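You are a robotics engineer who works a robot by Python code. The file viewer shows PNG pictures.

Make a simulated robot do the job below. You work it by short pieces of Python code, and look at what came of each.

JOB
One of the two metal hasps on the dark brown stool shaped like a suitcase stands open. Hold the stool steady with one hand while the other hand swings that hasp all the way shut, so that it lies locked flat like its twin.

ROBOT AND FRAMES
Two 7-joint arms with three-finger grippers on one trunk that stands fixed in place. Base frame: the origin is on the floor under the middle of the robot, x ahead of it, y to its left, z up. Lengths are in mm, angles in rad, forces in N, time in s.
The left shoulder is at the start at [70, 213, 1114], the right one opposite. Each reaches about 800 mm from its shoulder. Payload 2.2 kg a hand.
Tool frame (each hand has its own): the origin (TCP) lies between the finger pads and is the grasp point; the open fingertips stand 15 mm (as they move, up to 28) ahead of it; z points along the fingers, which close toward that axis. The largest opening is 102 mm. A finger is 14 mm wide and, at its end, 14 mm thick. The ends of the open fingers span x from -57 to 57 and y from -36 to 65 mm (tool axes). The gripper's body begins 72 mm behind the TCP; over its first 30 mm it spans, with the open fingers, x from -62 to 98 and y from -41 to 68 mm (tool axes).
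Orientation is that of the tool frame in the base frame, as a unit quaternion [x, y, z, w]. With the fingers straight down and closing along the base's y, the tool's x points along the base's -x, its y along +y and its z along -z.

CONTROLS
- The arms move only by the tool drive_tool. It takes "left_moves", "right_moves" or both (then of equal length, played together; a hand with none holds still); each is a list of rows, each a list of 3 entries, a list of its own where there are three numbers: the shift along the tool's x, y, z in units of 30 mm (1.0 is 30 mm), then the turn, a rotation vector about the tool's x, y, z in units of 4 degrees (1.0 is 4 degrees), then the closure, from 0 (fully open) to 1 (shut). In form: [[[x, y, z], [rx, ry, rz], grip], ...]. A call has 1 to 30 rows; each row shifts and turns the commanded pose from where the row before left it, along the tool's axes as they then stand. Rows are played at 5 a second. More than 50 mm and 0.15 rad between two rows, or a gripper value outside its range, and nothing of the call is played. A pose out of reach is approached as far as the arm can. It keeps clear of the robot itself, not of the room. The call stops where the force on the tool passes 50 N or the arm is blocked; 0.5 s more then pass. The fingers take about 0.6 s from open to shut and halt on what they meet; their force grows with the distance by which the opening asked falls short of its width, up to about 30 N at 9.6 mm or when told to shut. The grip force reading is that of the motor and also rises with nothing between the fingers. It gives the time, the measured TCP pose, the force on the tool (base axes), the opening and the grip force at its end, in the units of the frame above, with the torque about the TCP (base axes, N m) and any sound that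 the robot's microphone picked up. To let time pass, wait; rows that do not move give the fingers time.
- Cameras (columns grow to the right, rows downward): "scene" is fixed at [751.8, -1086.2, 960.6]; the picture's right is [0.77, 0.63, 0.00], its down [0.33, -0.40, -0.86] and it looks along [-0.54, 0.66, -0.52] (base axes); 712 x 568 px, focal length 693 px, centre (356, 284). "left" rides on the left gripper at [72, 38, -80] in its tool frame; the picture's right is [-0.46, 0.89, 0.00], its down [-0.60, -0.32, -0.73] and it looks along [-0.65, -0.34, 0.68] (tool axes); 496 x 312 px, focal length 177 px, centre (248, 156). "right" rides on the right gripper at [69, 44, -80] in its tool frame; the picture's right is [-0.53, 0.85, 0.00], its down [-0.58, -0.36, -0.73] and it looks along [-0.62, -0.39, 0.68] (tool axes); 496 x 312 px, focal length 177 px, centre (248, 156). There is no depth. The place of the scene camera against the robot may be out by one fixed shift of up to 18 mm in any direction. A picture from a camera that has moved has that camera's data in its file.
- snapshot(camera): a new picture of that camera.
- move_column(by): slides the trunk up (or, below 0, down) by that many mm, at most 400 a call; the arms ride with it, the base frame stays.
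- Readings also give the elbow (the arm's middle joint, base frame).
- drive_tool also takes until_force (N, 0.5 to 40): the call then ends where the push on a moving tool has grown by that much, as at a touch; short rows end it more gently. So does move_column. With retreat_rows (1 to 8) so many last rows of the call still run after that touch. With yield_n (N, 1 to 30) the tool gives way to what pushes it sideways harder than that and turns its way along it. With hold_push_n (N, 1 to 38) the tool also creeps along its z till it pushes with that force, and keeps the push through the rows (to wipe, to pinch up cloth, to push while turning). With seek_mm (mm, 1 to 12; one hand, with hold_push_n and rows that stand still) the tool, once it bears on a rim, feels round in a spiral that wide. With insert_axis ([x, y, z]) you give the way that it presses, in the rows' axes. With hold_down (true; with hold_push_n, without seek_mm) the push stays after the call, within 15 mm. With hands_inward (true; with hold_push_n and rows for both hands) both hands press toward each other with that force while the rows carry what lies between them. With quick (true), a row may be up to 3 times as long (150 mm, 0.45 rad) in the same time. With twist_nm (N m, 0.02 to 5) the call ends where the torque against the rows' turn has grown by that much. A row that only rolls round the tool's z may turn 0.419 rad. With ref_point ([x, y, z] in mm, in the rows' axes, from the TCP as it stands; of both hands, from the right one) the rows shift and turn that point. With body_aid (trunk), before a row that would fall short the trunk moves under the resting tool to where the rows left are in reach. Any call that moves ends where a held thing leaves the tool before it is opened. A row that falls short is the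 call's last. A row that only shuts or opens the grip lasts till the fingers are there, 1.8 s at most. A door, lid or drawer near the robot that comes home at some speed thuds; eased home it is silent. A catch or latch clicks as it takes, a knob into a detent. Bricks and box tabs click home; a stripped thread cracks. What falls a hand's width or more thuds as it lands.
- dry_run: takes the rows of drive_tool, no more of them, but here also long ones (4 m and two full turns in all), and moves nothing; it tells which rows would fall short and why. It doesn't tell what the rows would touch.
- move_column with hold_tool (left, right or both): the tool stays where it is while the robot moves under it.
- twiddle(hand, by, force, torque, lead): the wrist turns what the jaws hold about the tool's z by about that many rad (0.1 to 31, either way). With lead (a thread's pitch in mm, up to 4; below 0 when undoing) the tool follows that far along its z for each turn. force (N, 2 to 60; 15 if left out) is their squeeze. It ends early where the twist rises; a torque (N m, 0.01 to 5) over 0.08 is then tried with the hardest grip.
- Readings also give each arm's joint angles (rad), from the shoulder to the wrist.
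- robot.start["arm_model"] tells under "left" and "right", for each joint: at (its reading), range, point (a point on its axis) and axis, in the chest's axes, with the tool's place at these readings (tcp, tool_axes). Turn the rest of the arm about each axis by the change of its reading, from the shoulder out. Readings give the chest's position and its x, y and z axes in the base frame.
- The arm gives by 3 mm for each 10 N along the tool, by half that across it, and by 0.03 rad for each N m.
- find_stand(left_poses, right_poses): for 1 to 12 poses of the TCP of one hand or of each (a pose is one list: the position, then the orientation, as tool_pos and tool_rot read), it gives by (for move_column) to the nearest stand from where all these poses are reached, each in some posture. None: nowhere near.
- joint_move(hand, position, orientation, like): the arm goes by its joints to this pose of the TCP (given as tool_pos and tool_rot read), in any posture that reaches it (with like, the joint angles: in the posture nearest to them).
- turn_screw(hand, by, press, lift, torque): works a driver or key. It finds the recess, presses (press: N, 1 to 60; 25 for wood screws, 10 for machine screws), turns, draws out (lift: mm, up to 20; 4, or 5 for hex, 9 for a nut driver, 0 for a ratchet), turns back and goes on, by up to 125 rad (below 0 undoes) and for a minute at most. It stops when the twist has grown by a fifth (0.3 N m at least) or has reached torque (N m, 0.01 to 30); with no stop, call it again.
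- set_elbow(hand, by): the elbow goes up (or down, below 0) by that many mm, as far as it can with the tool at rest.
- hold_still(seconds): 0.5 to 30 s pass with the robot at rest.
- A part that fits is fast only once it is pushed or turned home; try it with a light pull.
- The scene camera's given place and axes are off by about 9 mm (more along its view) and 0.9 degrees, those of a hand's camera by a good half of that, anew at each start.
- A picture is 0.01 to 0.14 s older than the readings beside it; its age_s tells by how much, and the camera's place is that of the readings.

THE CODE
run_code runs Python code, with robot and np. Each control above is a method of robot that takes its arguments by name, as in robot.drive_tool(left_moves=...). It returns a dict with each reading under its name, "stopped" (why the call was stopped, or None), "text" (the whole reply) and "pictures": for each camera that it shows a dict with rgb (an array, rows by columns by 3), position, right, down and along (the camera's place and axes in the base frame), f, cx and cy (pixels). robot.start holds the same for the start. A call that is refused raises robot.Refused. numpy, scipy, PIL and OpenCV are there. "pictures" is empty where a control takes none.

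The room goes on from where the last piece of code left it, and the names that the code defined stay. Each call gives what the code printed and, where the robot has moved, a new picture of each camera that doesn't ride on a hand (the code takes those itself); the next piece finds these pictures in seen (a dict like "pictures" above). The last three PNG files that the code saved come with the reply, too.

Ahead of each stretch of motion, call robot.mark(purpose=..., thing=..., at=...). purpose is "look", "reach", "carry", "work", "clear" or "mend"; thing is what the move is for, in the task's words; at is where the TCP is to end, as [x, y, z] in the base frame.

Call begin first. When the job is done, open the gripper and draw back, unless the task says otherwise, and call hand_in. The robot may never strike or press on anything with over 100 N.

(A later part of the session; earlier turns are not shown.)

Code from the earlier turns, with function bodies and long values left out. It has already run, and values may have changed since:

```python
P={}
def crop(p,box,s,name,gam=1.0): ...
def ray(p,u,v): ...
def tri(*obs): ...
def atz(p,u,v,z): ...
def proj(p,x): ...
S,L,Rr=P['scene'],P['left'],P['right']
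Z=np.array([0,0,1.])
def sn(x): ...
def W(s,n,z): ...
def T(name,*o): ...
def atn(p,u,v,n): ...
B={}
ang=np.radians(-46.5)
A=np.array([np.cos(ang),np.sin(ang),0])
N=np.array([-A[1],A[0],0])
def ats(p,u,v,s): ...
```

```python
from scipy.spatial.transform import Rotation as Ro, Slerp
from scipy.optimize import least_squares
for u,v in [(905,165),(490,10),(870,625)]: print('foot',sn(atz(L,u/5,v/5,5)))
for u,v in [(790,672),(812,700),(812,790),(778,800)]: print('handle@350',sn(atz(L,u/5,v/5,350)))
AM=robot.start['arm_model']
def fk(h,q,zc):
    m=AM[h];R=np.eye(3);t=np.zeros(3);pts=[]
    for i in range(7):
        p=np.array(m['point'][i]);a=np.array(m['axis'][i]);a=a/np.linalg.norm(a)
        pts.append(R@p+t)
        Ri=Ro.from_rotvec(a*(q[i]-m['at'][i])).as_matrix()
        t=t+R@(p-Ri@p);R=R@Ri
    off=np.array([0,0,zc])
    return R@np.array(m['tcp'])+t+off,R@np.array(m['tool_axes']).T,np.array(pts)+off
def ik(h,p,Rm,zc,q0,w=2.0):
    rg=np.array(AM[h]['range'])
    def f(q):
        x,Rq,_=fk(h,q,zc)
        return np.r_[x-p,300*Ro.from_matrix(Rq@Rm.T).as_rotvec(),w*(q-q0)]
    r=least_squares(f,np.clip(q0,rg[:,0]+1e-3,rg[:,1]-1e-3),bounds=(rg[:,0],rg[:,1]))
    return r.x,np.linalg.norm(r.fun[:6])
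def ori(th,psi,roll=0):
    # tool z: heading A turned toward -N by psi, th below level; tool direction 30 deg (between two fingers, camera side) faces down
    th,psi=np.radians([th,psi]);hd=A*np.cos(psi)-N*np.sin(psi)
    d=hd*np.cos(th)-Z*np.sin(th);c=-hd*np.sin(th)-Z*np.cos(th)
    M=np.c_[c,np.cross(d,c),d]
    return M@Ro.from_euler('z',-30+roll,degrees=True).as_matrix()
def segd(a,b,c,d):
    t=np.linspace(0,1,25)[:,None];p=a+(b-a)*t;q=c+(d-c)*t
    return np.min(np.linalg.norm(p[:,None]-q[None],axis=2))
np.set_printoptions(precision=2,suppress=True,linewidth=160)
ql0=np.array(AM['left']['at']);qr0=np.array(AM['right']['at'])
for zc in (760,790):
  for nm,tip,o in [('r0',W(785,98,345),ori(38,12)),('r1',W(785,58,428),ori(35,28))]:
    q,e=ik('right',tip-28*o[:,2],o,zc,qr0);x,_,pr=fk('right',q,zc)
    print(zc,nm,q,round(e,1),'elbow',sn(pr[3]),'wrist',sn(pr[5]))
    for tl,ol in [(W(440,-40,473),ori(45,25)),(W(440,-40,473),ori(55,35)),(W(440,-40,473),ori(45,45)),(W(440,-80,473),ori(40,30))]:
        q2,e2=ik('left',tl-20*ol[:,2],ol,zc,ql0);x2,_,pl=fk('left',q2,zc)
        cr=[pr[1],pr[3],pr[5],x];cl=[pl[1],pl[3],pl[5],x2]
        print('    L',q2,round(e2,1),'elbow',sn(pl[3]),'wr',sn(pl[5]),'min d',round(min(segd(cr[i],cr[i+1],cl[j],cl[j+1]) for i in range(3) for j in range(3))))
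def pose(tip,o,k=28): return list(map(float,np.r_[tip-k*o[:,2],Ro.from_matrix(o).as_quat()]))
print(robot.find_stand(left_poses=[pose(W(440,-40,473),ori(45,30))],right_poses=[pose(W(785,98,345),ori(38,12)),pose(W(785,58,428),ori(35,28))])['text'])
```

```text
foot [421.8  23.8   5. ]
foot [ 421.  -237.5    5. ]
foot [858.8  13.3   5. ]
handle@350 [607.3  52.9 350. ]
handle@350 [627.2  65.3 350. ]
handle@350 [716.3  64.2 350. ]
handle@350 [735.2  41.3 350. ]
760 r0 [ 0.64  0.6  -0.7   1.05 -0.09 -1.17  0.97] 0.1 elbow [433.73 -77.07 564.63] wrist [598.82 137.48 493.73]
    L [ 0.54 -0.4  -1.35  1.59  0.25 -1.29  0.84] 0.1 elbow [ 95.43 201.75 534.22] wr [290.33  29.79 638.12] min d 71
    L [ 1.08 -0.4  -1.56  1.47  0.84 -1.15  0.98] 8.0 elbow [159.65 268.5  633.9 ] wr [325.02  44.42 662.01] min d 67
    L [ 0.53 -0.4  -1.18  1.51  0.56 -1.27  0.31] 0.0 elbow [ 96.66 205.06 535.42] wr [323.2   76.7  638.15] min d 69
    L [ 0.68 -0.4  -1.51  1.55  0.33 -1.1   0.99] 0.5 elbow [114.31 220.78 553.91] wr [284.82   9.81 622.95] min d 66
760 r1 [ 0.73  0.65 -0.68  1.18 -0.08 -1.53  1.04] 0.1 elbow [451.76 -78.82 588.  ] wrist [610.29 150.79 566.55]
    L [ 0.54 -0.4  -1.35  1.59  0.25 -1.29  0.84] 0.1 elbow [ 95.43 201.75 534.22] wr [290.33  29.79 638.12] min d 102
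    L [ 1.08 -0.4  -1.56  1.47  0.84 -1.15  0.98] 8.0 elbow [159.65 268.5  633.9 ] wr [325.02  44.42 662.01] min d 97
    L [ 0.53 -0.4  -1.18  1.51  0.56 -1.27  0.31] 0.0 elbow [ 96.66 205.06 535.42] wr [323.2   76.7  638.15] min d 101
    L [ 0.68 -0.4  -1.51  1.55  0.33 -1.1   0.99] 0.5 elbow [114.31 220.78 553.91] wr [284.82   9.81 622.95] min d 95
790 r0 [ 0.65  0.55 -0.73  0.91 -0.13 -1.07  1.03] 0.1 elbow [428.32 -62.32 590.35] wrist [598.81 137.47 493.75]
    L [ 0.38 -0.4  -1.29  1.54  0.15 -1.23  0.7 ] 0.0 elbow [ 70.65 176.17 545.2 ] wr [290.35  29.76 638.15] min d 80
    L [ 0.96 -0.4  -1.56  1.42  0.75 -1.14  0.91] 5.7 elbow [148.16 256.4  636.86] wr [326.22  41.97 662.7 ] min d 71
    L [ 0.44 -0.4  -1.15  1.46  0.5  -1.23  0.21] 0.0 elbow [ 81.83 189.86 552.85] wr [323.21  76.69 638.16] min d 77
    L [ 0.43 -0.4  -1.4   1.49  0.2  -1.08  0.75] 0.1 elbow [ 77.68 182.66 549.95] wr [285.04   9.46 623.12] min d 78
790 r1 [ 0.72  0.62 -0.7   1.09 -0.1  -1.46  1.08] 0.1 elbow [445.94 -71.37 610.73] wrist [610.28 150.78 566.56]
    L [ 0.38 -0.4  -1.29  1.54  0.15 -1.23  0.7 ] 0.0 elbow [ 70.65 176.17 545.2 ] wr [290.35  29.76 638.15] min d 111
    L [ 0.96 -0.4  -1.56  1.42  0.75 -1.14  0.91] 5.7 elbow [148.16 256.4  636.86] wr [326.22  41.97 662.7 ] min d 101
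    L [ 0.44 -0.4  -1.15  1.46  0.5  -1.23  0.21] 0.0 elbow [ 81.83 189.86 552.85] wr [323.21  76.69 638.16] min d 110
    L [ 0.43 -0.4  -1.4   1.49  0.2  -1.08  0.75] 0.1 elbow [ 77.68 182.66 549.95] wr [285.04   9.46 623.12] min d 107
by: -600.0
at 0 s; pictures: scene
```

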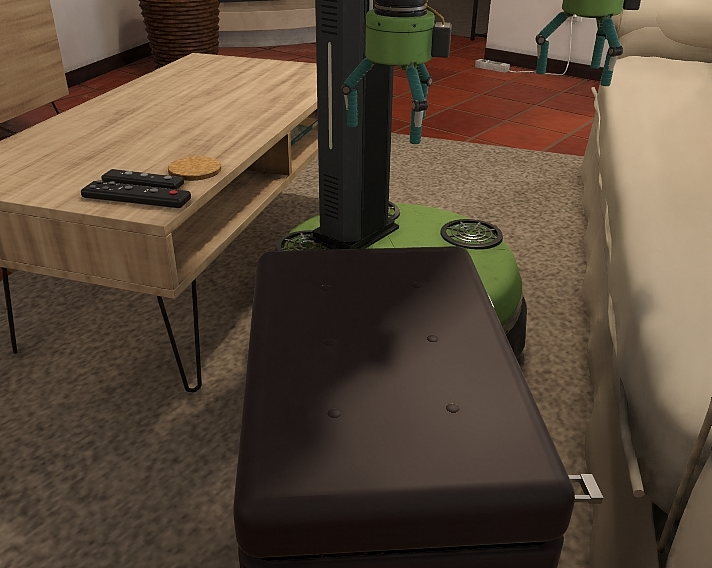

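```python
for nm,tip,o in [('r0',W(785,98,345),ori(38,12)),('r0b',W(785,98,345),ori(45,10)),('r0c',W(785,98,345),ori(40,0)),('r1',W(785,58,428),ori(35,28)),('r1b',W(785,58,428),ori(40,22))]:
    print(nm,robot.find_stand(right_poses=[pose(tip,o)])['text'])
for tl,th,ps in [((440,-40),45,30),((430,-20),30,30),((430,-20),30,40),((430,-20),35,45),((425,-10),25,35),((425,-10),40,50)]:
    o=ori(th,ps);tip=W(*tl,478)
    print(tl,th,ps,robot.find_stand(left_poses=[pose(tip,o)])['text'])
    for zc in (740,790):
        q2,e2=ik('left',tip-28*o[:,2],o,zc,ql0);x2,_,pl=fk('left',q2,zc)
        out=[]
        o0=ori(42,10);p0=W(785,98,345)-28*o0[:,2]
        for seed in (qr0,np.array([1.3,.8,-1.6,1.1,.6,-1.1,1.]),np.array([1.7,.5,-2.3,1.1,1.4,-1.1,1.])):
            q,e=ik('right',p0,o0,zc,seed);x,_,pr=fk('right',q,zc)
            cr=[pr[1],pr[3],pr[5],x];cl=[pl[1],pl[3],pl[5],x2-72*o[:,2]]
            out.append((sn(pr[3]).round(),round(min(segd(cr[i],cr[i+1],cl[j],cl[j+1]) for i in range(3) for j in range(3)))))
        print('    ',zc,q2,round(e2,1),sn(pl[3]).round(),out)
```

```text
r0 by: -600.0
r0b by: -600.0
r0c by: -500.0
r1 by: -500.0
r1b by: -500.0
(440, -40) 45 30 by: -500.0
     740 [ 0.6  -0.4  -1.3   1.65  0.37 -1.36  0.76] 0.1 [106. 213. 524.] [(array([442., -91., 554.]), 97), (array([488., -86., 639.]), 142), (array([498., -41., 699.]), 144)]
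     790 [ 0.35 -0.4  -1.22  1.58  0.21 -1.27  0.54] 0.0 [ 67. 173. 543.] [(array([432., -70., 594.]), 92), (array([475., -63., 661.]), 149), (array([485., -19., 709.]), 153)]
(430, -20) 30 30 by: -300.0
     740 [ 0.23 -0.27 -1.15  1.83  0.23 -1.12  0.43] 0.0 [ 22. 181. 466.] [(array([442., -91., 554.]), 136), (array([488., -86., 639.]), 187), (array([498., -41., 699.]), 204)]
     790 [ 0.2  -0.21 -1.16  1.74  0.23 -0.96  0.39] 0.0 [  4. 186. 508.] [(array([432., -70., 594.]), 133), (array([475., -63., 661.]), 184), (array([485., -19., 709.]), 205)]
(430, -20) 30 40 by: -300.0
     740 [ 0.25 -0.29 -1.04  1.78  0.47 -1.17  0.16] 0.0 [ 31. 185. 470.] [(array([442., -91., 554.]), 140), (array([488., -86., 639.]), 185), (array([498., -41., 699.]), 202)]
     790 [ 0.22 -0.23 -1.05  1.68  0.5  -1.02  0.09] 0.0 [ 14. 189. 512.] [(array([432., -70., 594.]), 132), (array([475., -63., 661.]), 179), (array([485., -19., 709.]), 198)]
(430, -20) 35 45 by: -300.0
     740 [ 0.3  -0.36 -0.98  1.72  0.52 -1.31  0.08] 0.0 [ 52. 179. 482.] [(array([442., -91., 554.]), 134), (array([488., -86., 639.]), 175), (array([498., -41., 699.]), 191)]
     790 [ 0.25 -0.3  -1.    1.63  0.54 -1.18 -0.  ] 0.0 [ 34. 182. 522.] [(array([432., -70., 594.]), 124), (array([475., -63., 661.]), 169), (array([485., -19., 709.]), 187)]
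(425, -10) 25 35 by: -300.0
     740 [ 0.22 -0.19 -1.08  1.85  0.41 -1.02  0.25] 0.0 [  7. 196. 459.] [(array([442., -91., 554.]), 155), (array([488., -86., 639.]), 201), (array([498., -41., 699.]), 217)]
     790 [ 0.2  -0.14 -1.11  1.74  0.45 -0.86  0.2 ] 0.0 [ -9. 204. 503.] [(array([432., -70., 594.]), 149), (array([475., -63., 661.]), 195), (array([485., -19., 709.]), 213)]
(425, -10) 40 50 by: -300.0
     740 [ 0.35 -0.4  -0.93  1.68  0.56 -1.46  0.  ] 0.0 [ 69. 181. 493.] [(array([442., -91., 554.]), 137), (array([488., -86., 639.]), 173), (array([498., -41., 699.]), 186)]
     790 [ 0.3  -0.35 -0.95  1.6   0.57 -1.33 -0.08] 0.0 [ 50. 183. 531.] [(array([432., -70., 594.]), 126), (array([475., -63., 661.]), 166), (array([485., -19., 709.]), 180)]
at 0 s; pictures: scene
```

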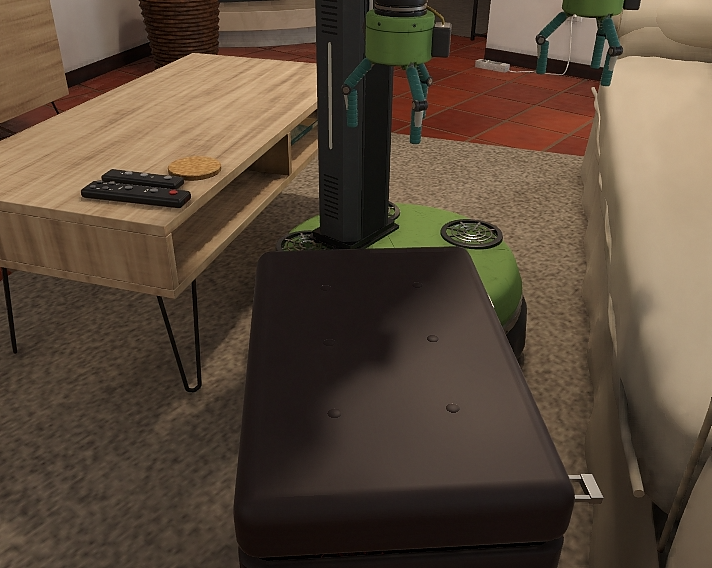

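```python
state=dict(robot.start)
def cur(h): return np.array(state[h+'_tool_pos'],float),Ro.from_quat(state[h+'_tool_rot']).as_matrix()
def rows_from(p0,R0,poses,grips):
    out=[]
    for (p,Rm),g in zip(poses,grips):
        out.append([list(map(float,R0.T@(p-p0)/30)),list(map(float,np.degrees(Ro.from_matrix(R0.T@Rm).as_rotvec())/4)),float(g)])
        p0,R0=p,Rm
    return out
def ease(n):
    t=np.arange(1,n+1)/n;return 0.25*t+0.75*(1-np.cos(np.pi*t))/2
def line(p0,R0,p1,R1,n):
    sl=Slerp([0,1],Ro.from_matrix([R0,R1]))
    return [(p0+(p1-p0)*u,sl(min(u,1)).as_matrix()) for u in ease(n)]
def tp(s,n,z,th,ps):
    o=ori(th,ps);return W(s,n,z)-28*o[:,2],o
def upd(r):
    global state
    state={**state,**{k:v for k,v in r.items() if k!='pictures'}}
    print(r['text'])
    for h in('left','right'):
        p,Rm=cur(h);print(h,'tip snz',sn(p+28*Rm[:,2]),'elbow',sn(np.array(state[h+'_elbow'])),'F snz',sn(np.array(state[h+'_ft_force'])))
n=13
gl=np.clip(np.arange(1,n+1)/8,0,1)
lm=rows_from(*cur('left'),line(*cur('left'),*tp(442,-28,700,33,38),n),gl)
rm=rows_from(*cur('right'),line(*cur('right'),*tp(690,110,665,48,10),n),gl)
print(robot.dry_run(left_moves=lm,right_moves=rm)['text'])
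D=340
lp=[tp(442,-28,700,33,38),tp(442,-28,510+D,33,38)]+[tp(442,-28,480+D,33,38)]*4
rp=[tp(690,110,665,48,10),tp(690,110,475+D,48,10),tp(720,100,350+D,42,10),tp(785,98,335+D,40,10),tp(785,95,400+D,38,20),tp(785,58,428+D,36,28)]
print(robot.dry_run(left_moves=rows_from(*cur('left'),lp,[1]*6),right_moves=rows_from(*cur('right'),rp,[1]*6))['text'])
```

```text
every row is in reach
left hand would fall short: row 2, 3 (row 2: the arm would meet the other arm; short by 30.0 mm and 0.0 rad; the last pose is in reach with the trunk moved by 50.0 mm; with body_aid the robot looks for a place from which the rows are in reach)
at 0 s; pictures: scene
```

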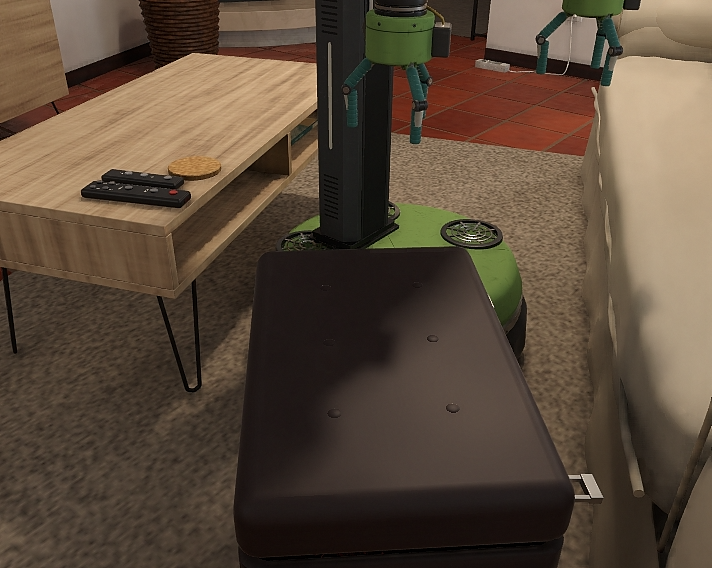

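```python
def seq(ws,ns):
    out=[]
    for (a,b),k in zip(zip(ws[:-1],ws[1:]),ns):
        sl=Slerp([0,1],Ro.from_matrix([a[1],b[1]]))
        out+=[(a[0]+(b[0]-a[0])*u,sl(u).as_matrix()) for u in np.arange(1,k+1)/k]
    return out
for D in (340,):
  for (ls,ln,th,ps) in [(442,-28,33,38),(432,-20,30,38),(432,-15,26,35)]:
    lp=[cur('left'),tp(ls,ln,700,th,ps),tp(ls,ln,510+D,th,ps)]+[tp(ls,ln,480+D,th,ps)]*4
    rp=[cur('right'),tp(690,110,665,48,10),tp(690,110,475+D,48,10),tp(720,100,350+D,42,10),tp(785,98,335+D,40,10),tp(785,95,400+D,38,20),tp(785,58,428+D,36,28)]
    ns=[8,8,4,3,3,3]
    print(D,ls,ln,th,ps,robot.dry_run(left_moves=rows_from(*cur('left'),seq(lp,ns),[1]*29),right_moves=rows_from(*cur('right'),seq(rp,ns),[1]*29))['text'])
```

```text
340 442 -28 33 38 left hand would fall short: row 15, 16 (row 15: the arm would meet the other arm; short by 12.0 mm and 0.0 rad; the last pose is in reach with the trunk moved by 50.0 mm; with body_aid the robot looks for a place from which the rows are in reach)
340 432 -20 30 38 every row is in reach
340 432 -15 26 35 every row is in reach
at 0 s; pictures: scene
```

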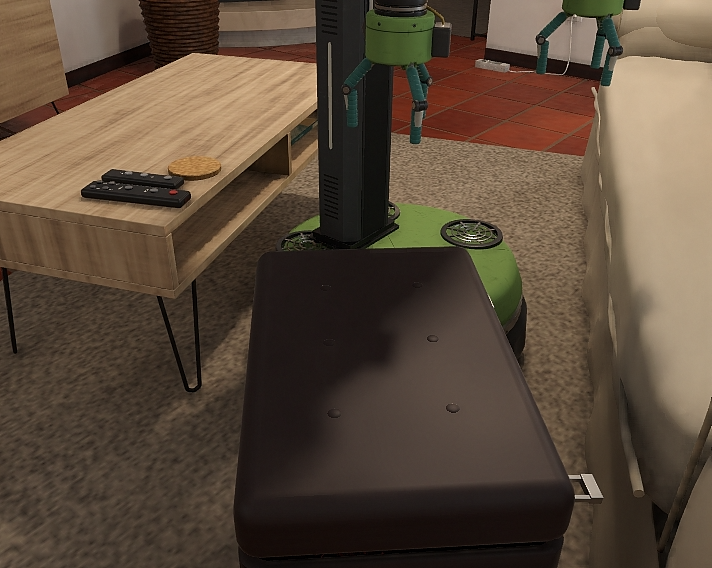

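```python
Lp=tp(432,-20,695,30,38);Rp=tp(690,110,665,48,10)
lm=rows_from(*cur('left'),line(*cur('left'),*Lp,n),gl)
rm=rows_from(*cur('right'),line(*cur('right'),*Rp,n),gl)
d=robot.dry_run(left_moves=lm,right_moves=rm)['text'];print(d)
def shot(c,name,s=2,gam=0.7):
    p=robot.snapshot(camera=c)['pictures'][c];crop(p,(0,0,p['rgb'].shape[1],p['rgb'].shape[0]),s,name,gam);return p
if d.startswith('every'):
    robot.mark(purpose='reach',thing='the stool (left hand) and its open hasp (right hand)',at=list(map(float,Rp[0])))
    upd(robot.drive_tool(left_moves=lm,right_moves=rm))
    R1=shot('right','a.png');L1=shot('left','b.png')
```

```text
every row is in reach
Traceback (most recent call last):
  File "code10", line 10, in <module>
    upd(robot.drive_tool(left_moves=lm,right_moves=rm))
        ~~~~~~~~~~~~~~~~^^^^^^^^^^^^^^^^^^^^^^^^^^^^^^
Refused: row 7 steps farther than a row can; nothing moved
at 0 s; pictures: scene
```

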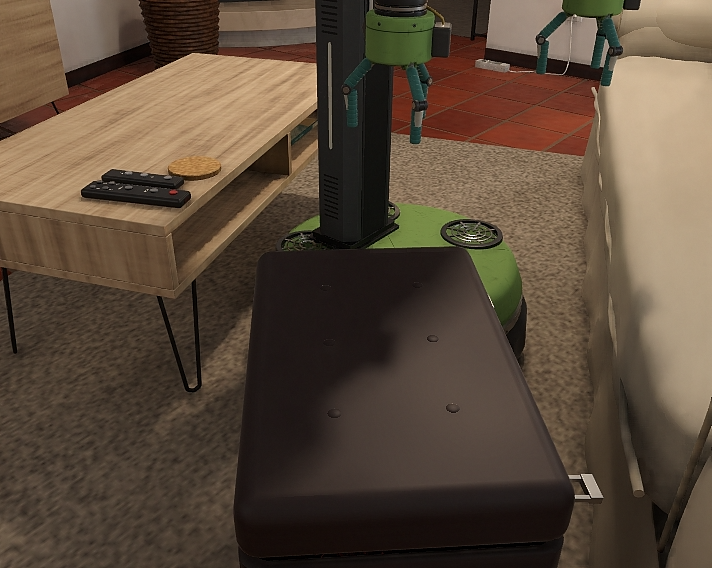

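```python
n=15;gl=np.clip(np.arange(1,n+1)/8,0,1)
lm=rows_from(*cur('left'),line(*cur('left'),*Lp,n),gl)
rm=rows_from(*cur('right'),line(*cur('right'),*Rp,n),gl)
robot.mark(purpose='reach',thing='the stool (left hand) and its open hasp (right hand)',at=list(map(float,Rp[0])))
upd(robot.drive_tool(left_moves=lm,right_moves=rm))
R1=shot('right','a.png');L1=shot('left','b.png')
```

```text
t: 4.1
left_tool_pos: [280.7, -302.0, 709.2]
left_tool_rot: [0.394, 0.77, -0.422, 0.271]
left_ft_force: [-0.4, -0.3, 0.0]
left_torque: [0.01, 0.03, -0.01]
left_finger_gap: 0.0
left_gripper_force: 29.8
left_joint angles: [0.415, -0.113, -1.377, 1.365, 0.585, -0.522, 0.295]
left_elbow: [193.4, 149.1, 844.7]
right_tool_pos: [543.2, -408.1, 685.9]
right_tool_rot: [0.214, 0.909, -0.245, 0.261]
right_ft_force: [0.6, 0.3, -1.1]
right_torque: [0.0, 0.0, 0.0]
right_finger_gap: 0.1
right_gripper_force: 30.1
right_joint angles: [0.433, 0.599, -0.599, 1.388, -0.007, -1.361, 0.935]
right_elbow: [199.1, -372.1, 889.5]
left joints allow a turn about the tool's z of: [3.665, 0.0]
right joints allow a turn about the tool's z of: [2.094, -4.887]
trunk travel left (down, up): [-651.0, 289.0]
chest position: [0.1, -0.0, 1113.0]
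chest axes: [[1.0, 0.0, 0.0002], [0.0, 1.0, 0.0], [-0.0002, 0.0, 1.0]]
left tip snz [431.46 -19.19 695.29] elbow [ 24.97 242.92 844.7 ] F snz [-0.06 -0.5   0.  ]
right tip snz [688.38 109.88 665.07] elbow [ 406.96 -111.71  889.5 ] F snz [ 0.2   0.64 -1.1 ]
at 4 s; pictures: scene, a.png, b.png
```

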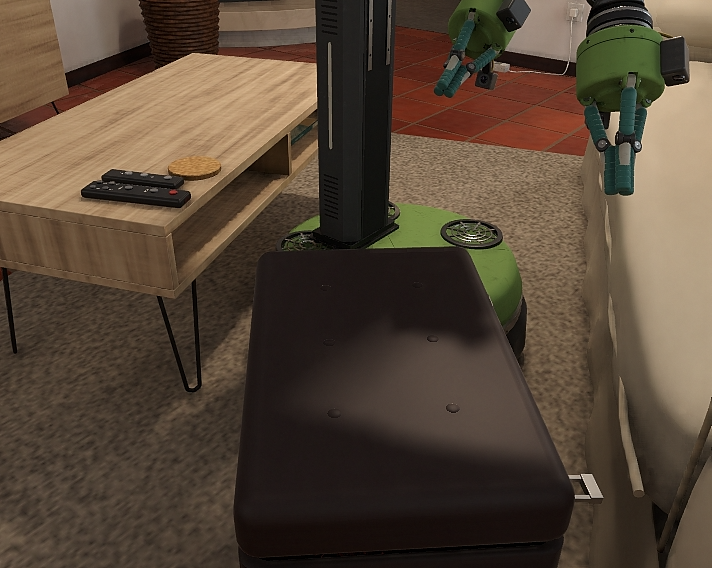

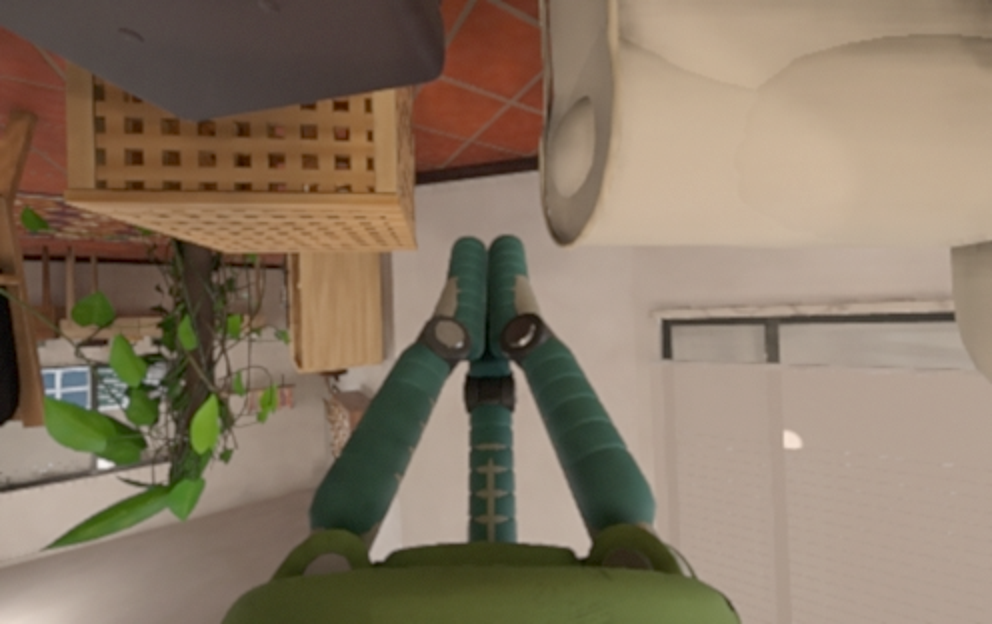

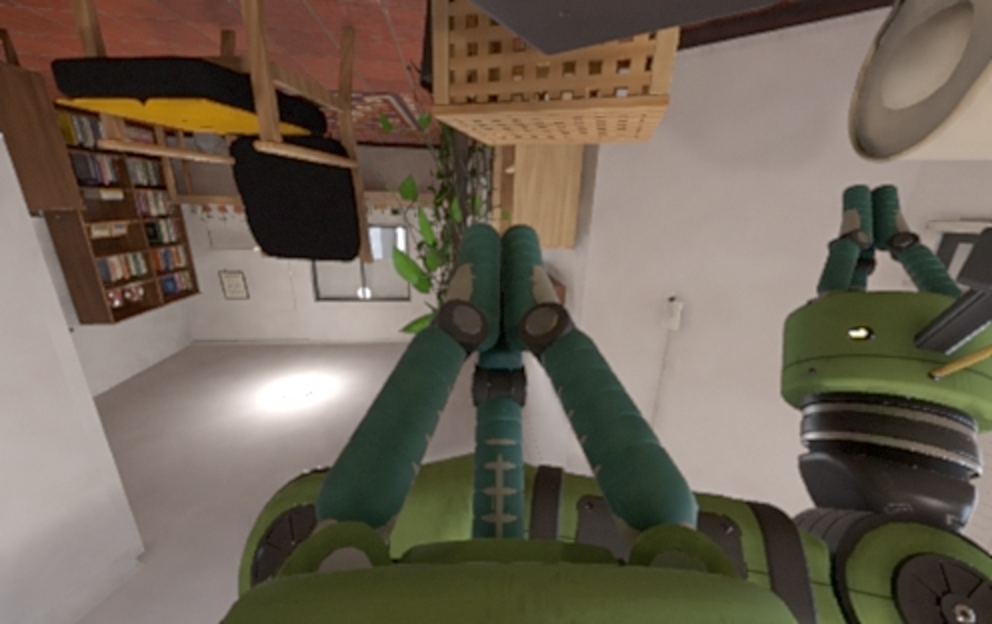

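```python
S1=seen['scene']
robot.mark(purpose='reach',thing='the stool and its open hasp',at=list(map(float,Rp[0]-190*Z)))
upd(robot.move_column(by=-145,hold_tool='both'))
L1b=shot('left','b.png')
crop(S1,(412,0,712,220),4,'a.png',0.8)
for h in('left','right'):
    p,Rm=cur(h);print(proj(S1,p+28*Rm[:,2]),proj(S1,p-72*Rm[:,2]))
```

```text
t: 6.8
left_tool_pos: [280.4, -301.8, 709.2]
left_tool_rot: [0.395, 0.77, -0.422, 0.272]
left_ft_force: [-0.1, 0.7, -0.1]
left_torque: [0.02, -0.02, 0.03]
left_finger_gap: 0.0
left_gripper_force: 29.5
left_joint angles: [0.501, -0.157, -1.253, 1.763, 0.501, -0.977, 0.501]
left_elbow: [220.8, 139.4, 718.6]
right_tool_pos: [543.1, -410.0, 686.3]
right_tool_rot: [0.214, 0.909, -0.244, 0.262]
right_ft_force: [-0.7, -0.6, 0.4]
right_torque: [0.01, -0.01, 0.01]
right_finger_gap: 0.1
right_gripper_force: 29.9
right_joint angles: [0.559, 0.726, -0.51, 1.73, 0.159, -1.733, 0.796]
right_elbow: [219.3, -403.5, 783.7]
trunk travel left (down, up): [-506.0, 434.0]
chest position: [-0.1, -0.9, 968.0]
chest axes: [[1.0, 0.0, -0.0001], [0.0, 1.0, 0.0001], [0.0001, -0.0001, 1.0]]
left tip snz [431.13 -19.27 695.3 ] elbow [ 50.87 256.12 718.6 ] F snz [-0.58  0.41 -0.1 ]
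right tip snz [689.7  108.57 665.48] elbow [ 443.64 -118.68  783.7 ] F snz [-0.05 -0.92  0.4 ]
[447.58 106.63] [479.77  54.21]
[618.93 209.  ] [618.28 116.17]
at 7 s; pictures: scene, b.png, a.png
```

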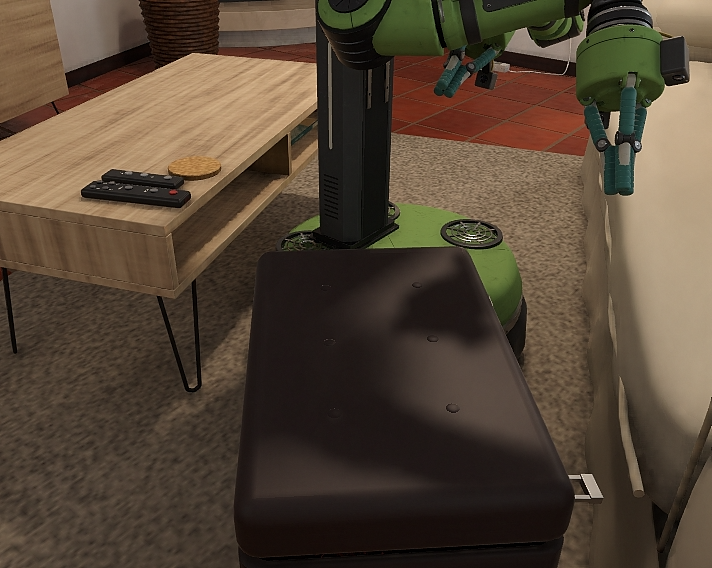

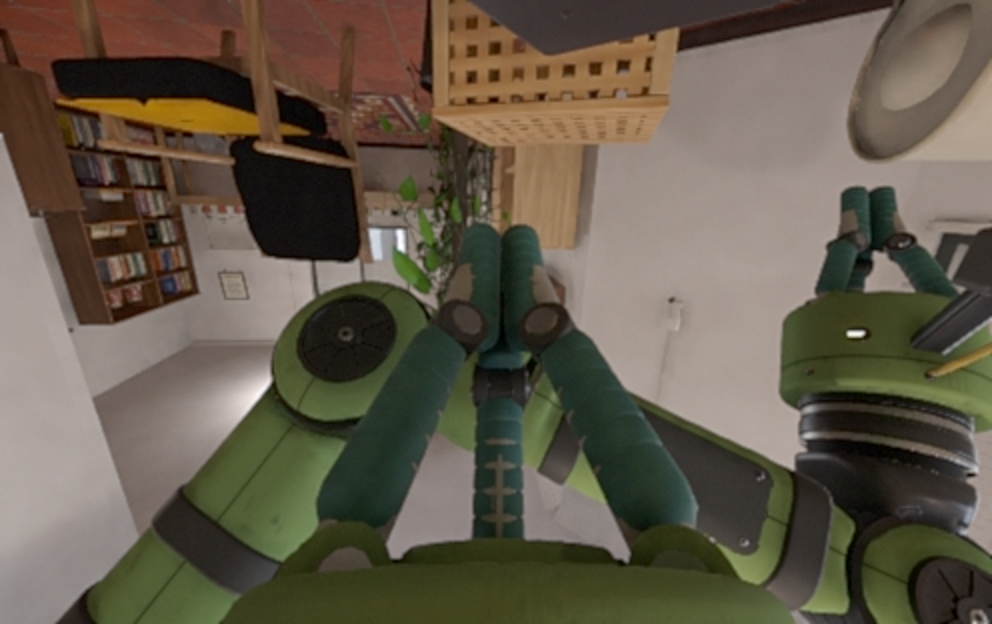

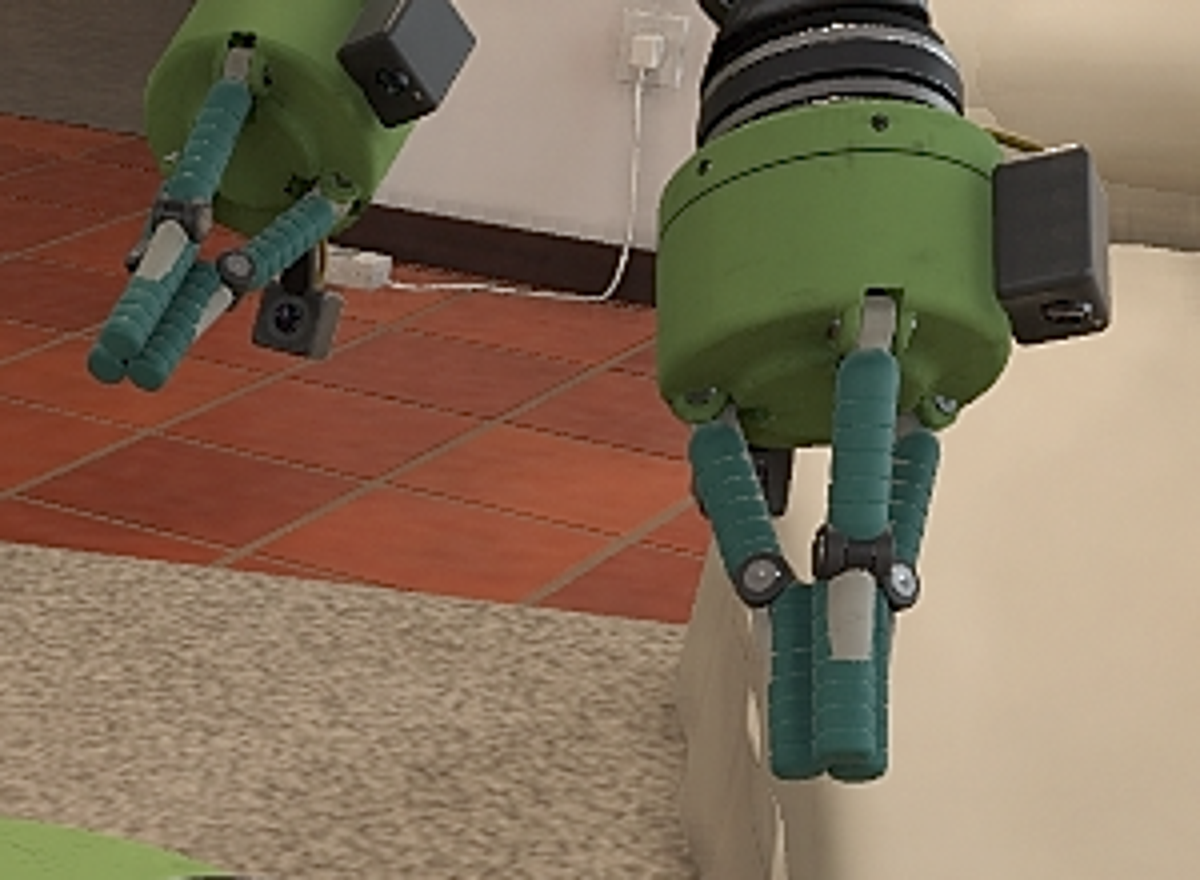

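```python
robot.mark(purpose='reach',thing='the stool and its open hasp',at=list(map(float,Rp[0]-192*Z)))
upd(robot.set_elbow(hand='right',by=160))
if not state['stopped']:
    upd(robot.move_column(by=-192))
R2=shot('right','a.png');L2=shot('left','b.png')
```

```text
t: 9.0
left_tool_pos: [280.4, -301.8, 709.0]
left_tool_rot: [0.395, 0.77, -0.421, 0.271]
left_ft_force: [0.6, -0.4, -0.5]
left_torque: [0.02, 0.03, -0.01]
left_finger_gap: 0.0
left_gripper_force: 29.8
left_joint angles: [0.504, -0.161, -1.251, 1.768, 0.503, -0.984, 0.504]
left_elbow: [218.2, 139.7, 714.5]
right_tool_pos: [543.2, -408.8, 686.3]
right_tool_rot: [0.214, 0.909, -0.243, 0.261]
right_ft_force: [-0.2, -0.4, 0.8]
right_torque: [0.0, 0.0, 0.02]
right_finger_gap: 0.1
right_gripper_force: 29.8
right_joint angles: [1.475, 0.993, -1.841, 1.733, 0.731, -1.435, 1.407]
right_elbow: [254.3, -449.7, 941.7]
trunk travel left (down, up): [-506.0, 434.0]
chest position: [0.3, 0.0, 966.6]
chest axes: [[1.0, 0.0, -0.0001], [0.0, 1.0, 0.0], [0.0001, 0.0, 1.0]]
left tip snz [431.09 -19.26 695.04] elbow [ 48.86 254.44 714.5 ] F snz [ 0.7   0.16 -0.5 ]
right tip snz [688.84 109.48 665.43] elbow [ 501.25 -125.09  941.7 ] F snz [ 0.15 -0.42  0.8 ]
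t: 11.9
left_tool_pos: [280.8, -303.6, 518.9]
left_tool_rot: [0.395, 0.77, -0.421, 0.271]
left_ft_force: [0.3, -0.4, -0.1]
left_torque: [0.01, -0.01, -0.01]
left_finger_gap: 0.0
left_gripper_force: 29.8
left_joint angles: [0.504, -0.159, -1.255, 1.761, 0.503, -0.979, 0.504]
left_elbow: [219.2, 137.4, 523.9]
right_tool_pos: [544.3, -409.0, 494.9]
right_tool_rot: [0.214, 0.909, -0.243, 0.261]
right_ft_force: [0.2, -0.4, -0.4]
right_torque: [-0.03, -0.01, -0.01]
right_finger_gap: 0.1
right_gripper_force: 30.3
right_joint angles: [1.466, 0.993, -1.834, 1.73, 0.728, -1.435, 1.405]
right_elbow: [255.7, -450.8, 750.0]
trunk travel left (down, up): [-314.0, 626.0]
chest position: [-0.4, -0.2, 775.3]
chest axes: [[1.0, 0.0, 0.0001], [0.0, 1.0, -0.0001], [-0.0001, 0.0001, 1.0]]
left tip snz [432.67 -20.21 504.94] elbow [ 51.22 253.58 523.9 ] F snz [ 0.5  -0.06 -0.1 ]
right tip snz [689.75 110.14 474.03] elbow [ 503.01 -124.83  750.  ] F snz [ 0.43 -0.13 -0.4 ]
at 12 s; pictures: scene, a.png, b.png
```

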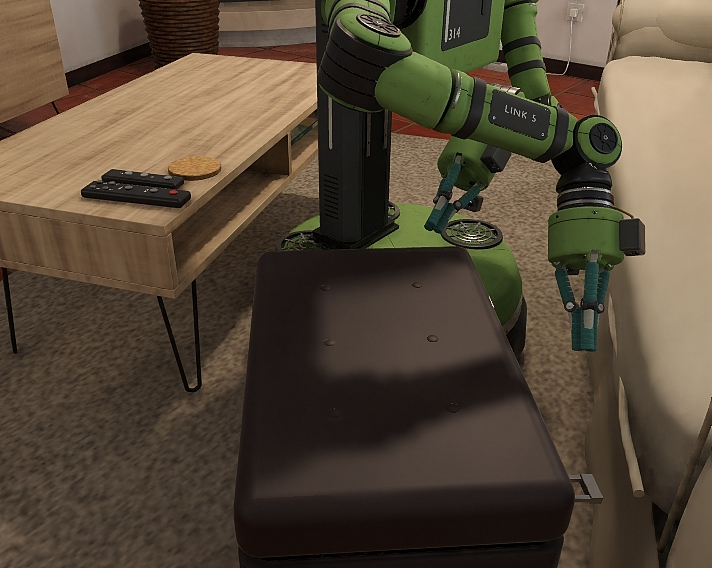

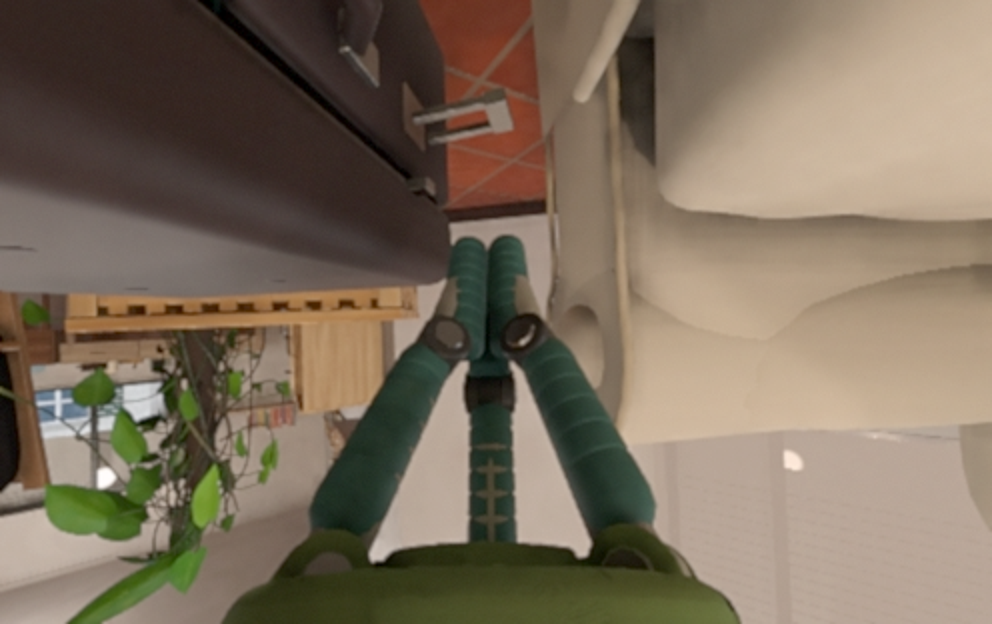

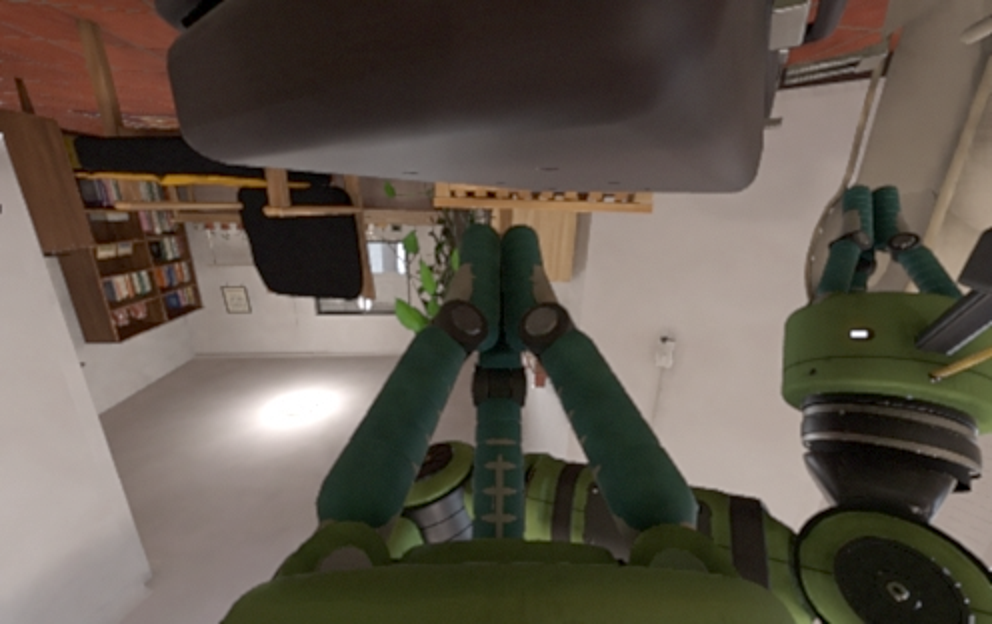

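```python
S2=seen['scene'];st2=dict(state)
def avg(c,k=5):
    ps=[robot.snapshot(camera=c)['pictures'][c] for _ in range(k)]
    p=dict(ps[-1]);p['rgb']=np.mean([q['rgb'] for q in ps],axis=0).astype(np.uint8);return p
crop(R2,(180,25,280,135),10,'a.png',0.6)
crop(L2,(365,0,465,110),10,'b.png',0.6)
crop(S2,(400,190,660,370),5,'c.png',0.7)
print(sn(R2['position']),sn(L2['position']))
```

```text
[559.98 135.97 501.2 ] [323.69  58.98 487.4 ]
at 12 s; pictures: a.png, b.png, c.png
```

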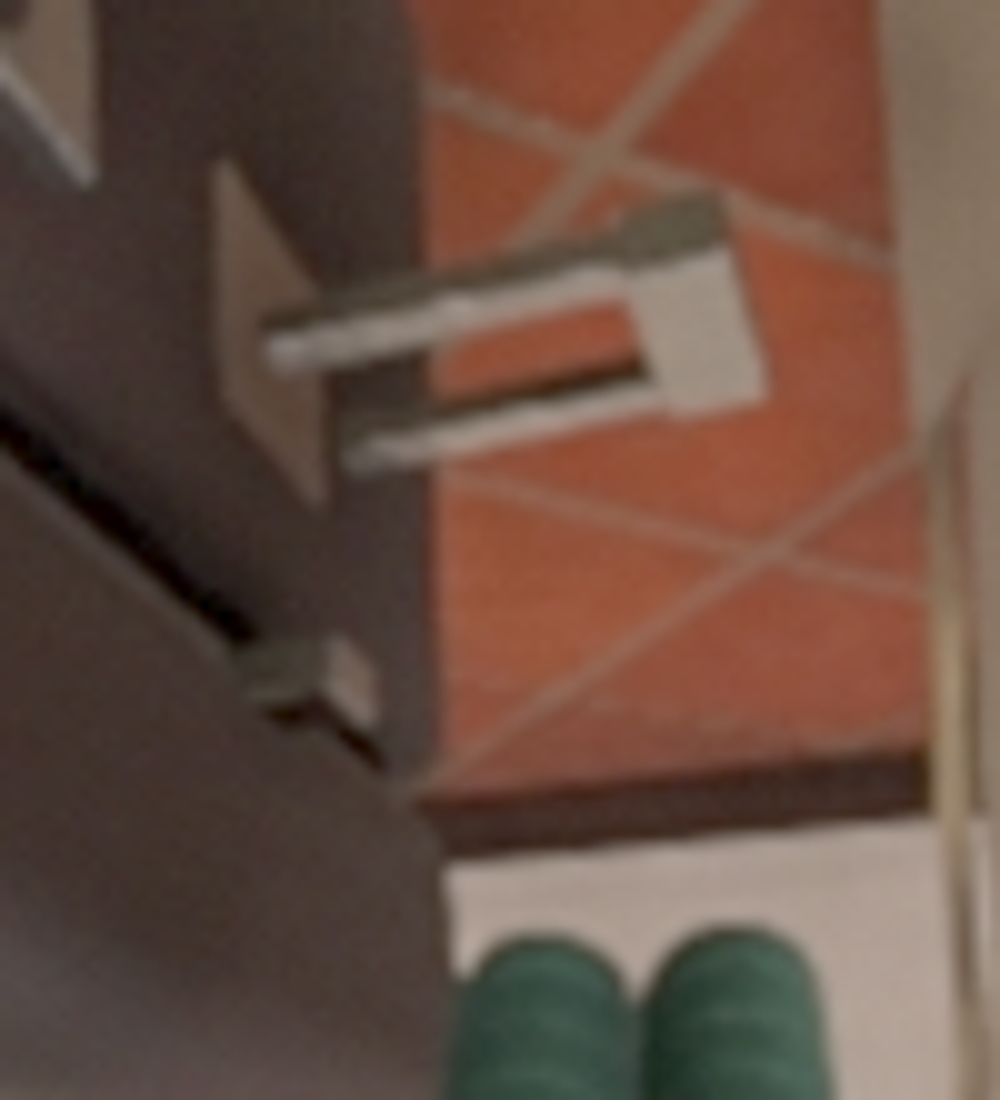

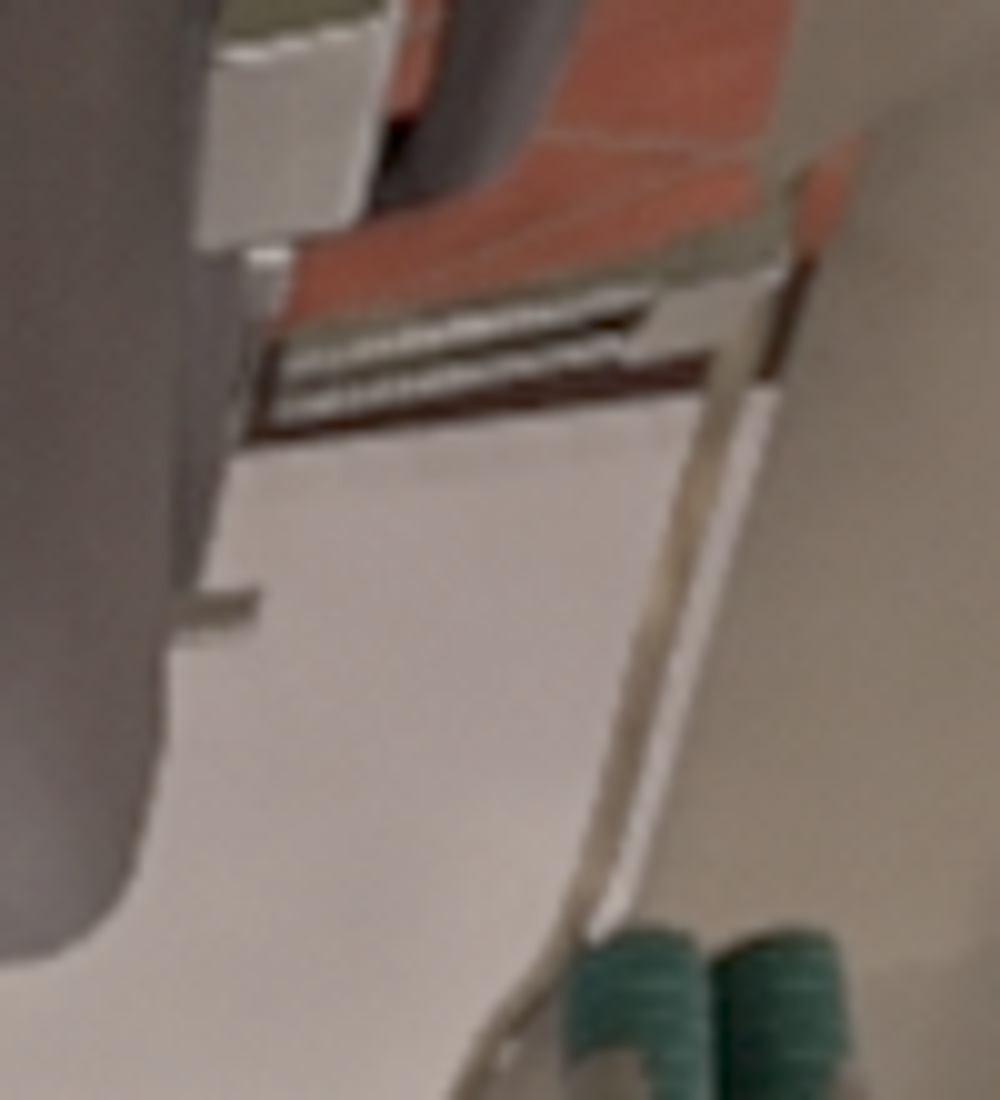

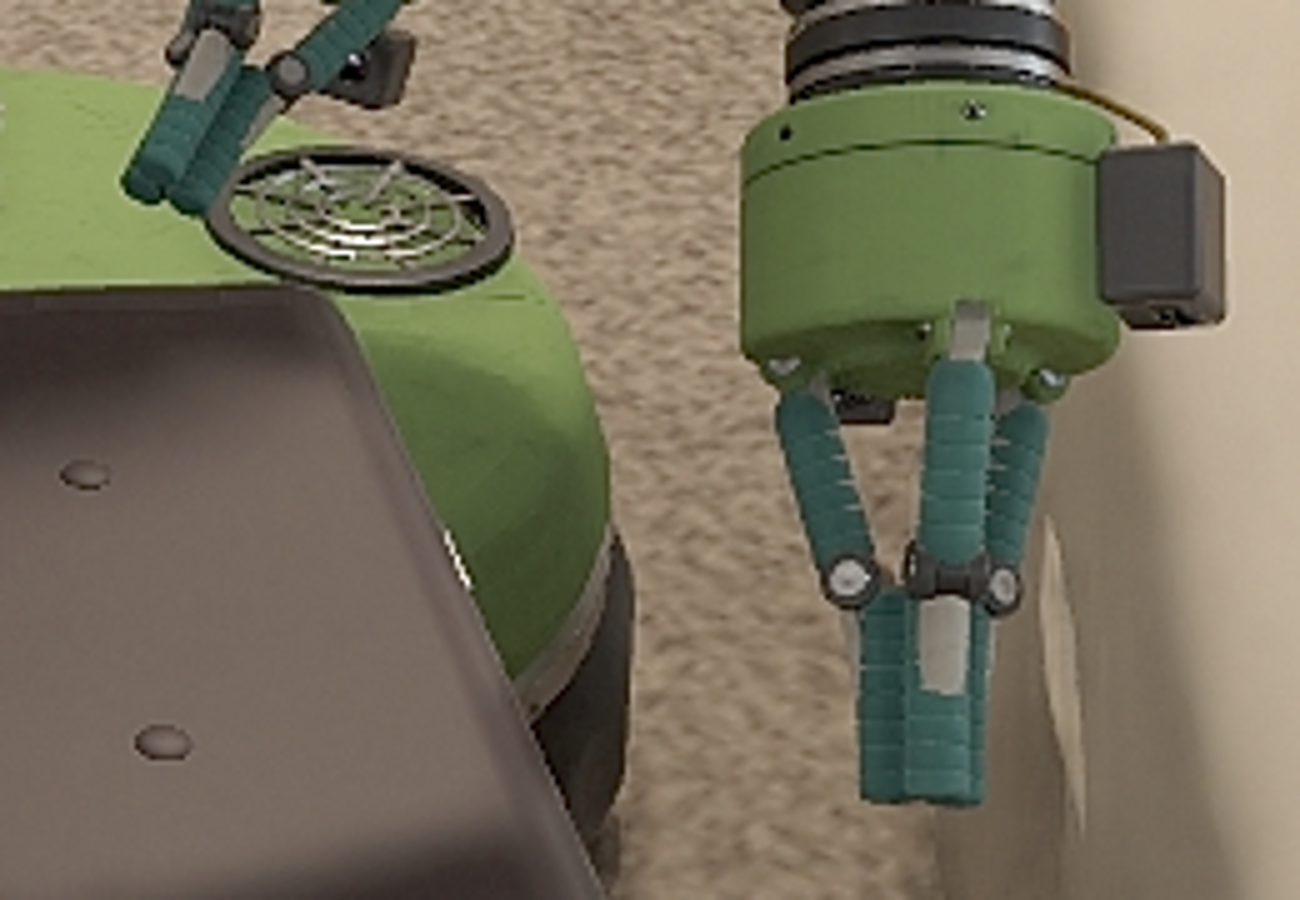

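```python
obs=[]  # (camera, picture, point name, u, v)
def O(c,p,name,u,v,w=1.0): obs.append((c,p,name,u,v,w))
for nm,s,r,l in [('NO',(592,474),(72.5,24.5),(78.5,26.8)),('FO',(603.8,497.8),(76.8,39.8),(75,34.5)),('NI',(581,474),(62.3,27),(65.8,29)),('FI',(591.5,498),(67,41.8),(62,36.5)),('NR',None,(26.2,34),(28,36)),('FR',None,(35,47.5),(27,42)),('staple',None,(35.5,68),(25.5,61))]:
    if s:O('s',S,nm,*s)
    O('r',R2,nm,180+r[0],25+r[1]);O('l',L2,nm,365+l[0],l[1])
for nm,(u,v) in dict(staple=(288,622),NO=(532,505),FO=(532,582),NR=(315,480),FR=(315,548)).items(): O('l',L,nm,130+u/12,130+v/12)
O('s',S,'pipe',638,493.5,.5);O('l',L,'pipe',130+685/12,130+560/12,.5);O('r',Rr,'pipe',281,174,.5);O('r',R2,'pipe',291,48.5,.5);O('l',L2,'pipe',484,18.5,.5)
for nm,s,r,l in [('b1',(417,285),(808,620),None),('b2',(432.5,338.5),(752,818),None),('b3',(452.5,408),(712,950),None),('b4',(325.5,287.5),(472,545),(68,565)),('b5',(329,342),(478,772),(212,765)),('b6',(334,413),(485,922),(306,903))]:
    O('s',S,nm,*s);O('r',Rr,nm,80+r[0]/5,r[1]/5,.5)
    if l:O('l',L,nm,l[0]/5,l[1]/5,.7)
def tipw(st,h,off):
    return np.array(st[h+'_tool_pos'])+Ro.from_quat(st[h+'_tool_rot']).as_matrix()@np.array(off)
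st1={'left_tool_pos':[280.7,-302.0,709.2],'left_tool_rot':[0.394,0.77,-0.422,0.271],'right_tool_pos':[543.2,-408.1,685.9],'right_tool_rot':[0.214,0.909,-0.245,0.261]}
known=[('s',S1,st1,'right',412+830/4,770/4),('s',S1,st1,'left',412+126/4,368/4),('s',S2,st2,'right',400+925/5,190+802/5),('s',S2,st2,'left',400+160/5,190+192/5),
       ('l',L2,st2,'right',365+71,94.5),('r',R2,st2,'right',244,121),('l',L2,st2,'left',250,115.5)]
def adj(p,d):
    M=np.c_[p['right'],p['down'],p['along']];M2=M@Ro.from_rotvec(np.radians(d[3:])).as_matrix()
    return {**p,'position':np.array(p['position'])+M@d[:3],'right':M2[:,0],'down':M2[:,1],'along':M2[:,2]}
def BA():
    global CD,PT,TL
    names=sorted({o[2] for o in obs})
    x0=np.r_[np.zeros(18),28,np.concatenate([tri(*[(o[1],o[3],o[4]) for o in obs if o[2]==nm])[0] for nm in names])]
    def f(x):
        cd=dict(s=x[:6],l=x[6:12],r=x[12:18]);pt=dict(zip(names,x[19:].reshape(-1,3)))
        r=[(proj(adj(p,cd[c]),pt[nm])-[u,v])*w/0.6 for c,p,nm,u,v,w in obs]
        r+=[(proj(adj(p,cd[c]),tipw(st,h,[0,0,x[18]]))-[u,v])/1.5 for c,p,st,h,u,v in known]
        r+=[cd['s']/[11,11,13,.6,.6,.6],cd['l']/[3,3,4,.35,.35,.35],cd['r']/[3,3,4,.35,.35,.35],[(x[18]-27)/2]]
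        return np.concatenate(r)
    r=least_squares(f,x0,loss='soft_l1');x=r.x
    CD=dict(s=x[:6],l=x[6:12],r=x[12:18]);PT=dict(zip(names,x[19:].reshape(-1,3)));TL=x[18]
    print(CD,TL,'rms',np.sqrt(np.mean(r.fun**2)))
    for nm in names:print(nm,sn(PT[nm]))
BA()
L2a=adj(L2,CD['l']);R2a=adj(R2,CD['r'])
```

```text
{'s': array([ 2.45,  6.04, 27.56, -0.22,  0.6 ,  0.28]), 'l': array([ 0.08,  6.56,  2.11,  0.21, -0.5 ,  0.19]), 'r': array([ 3.53,  2.9 , -3.55, -0.08, -0.24,  0.17])} 25.670472925042237 rms 0.6853464555183788
FI [803.02  91.26 372.29]
FO [802.87 105.45 371.3 ]
FR [802.7   42.36 373.94]
NI [768.9   92.29 371.37]
NO [768.72 105.44 370.28]
NR [770.45  43.17 372.06]
b1 [524.47 -53.1  472.26]
b2 [642.67 -54.14 471.58]
b3 [762.1  -55.36 471.08]
b4 [ 521.93 -172.21  472.93]
b5 [ 641.06 -174.05  472.7 ]
b6 [ 762.   -175.42  473.38]
pipe [791.7  150.39 361.29]
staple [789.2   47.52 409.98]
at 12 s; pictures: none, as the robot has not moved
```

```python
lp=[cur('left')]+[tp(452,-35,477,30,38)]*6
rp=[cur('right'),cur('right'),tp(735,92,360,42,6),tp(780,92,332,40,6),tp(785,90,385,38,14),tp(788,72,415,36,24),tp(788,52,425,36,28)]
ns=[3,6,4,4,4,4]
print(robot.dry_run(left_moves=rows_from(*cur('left'),seq(lp,ns),[1]*25),right_moves=rows_from(*cur('right'),seq(rp,ns),[1]*25))['text'])
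q=np.array(state['right_joint angles'])
for p,o in rp[2:]:
    q,e=ik('right',p,o,775,q);_,_,pr=fk('right',q,775);print(q,round(e,1),sn(pr[3]),sn(pr[5]))
```

```text
every row is in reach
[ 1.22  0.88 -1.93  1.4   0.46 -1.12  1.53] 0.0 [ 494.57 -101.59  693.06] [556.52 110.74 521.62]
[ 1.15  0.76 -1.93  1.06  0.46 -0.93  1.5 ] 0.0 [485.48 -71.   668.52] [596.01 111.31 487.25]
[ 1.24  0.78 -1.9   1.14  0.54 -1.13  1.49] 0.0 [492.72 -69.01 690.82] [600.36 136.02 533.69]
[ 1.28  0.75 -1.87  1.11  0.6  -1.29  1.51] 0.0 [494.   -60.3  698.85] [609.52 151.45 556.96]
[ 1.3   0.79 -1.86  1.13  0.62 -1.34  1.53] 0.0 [496.3  -69.   704.31] [615.49 143.71 566.96]
at 12 s; pictures: scene
```

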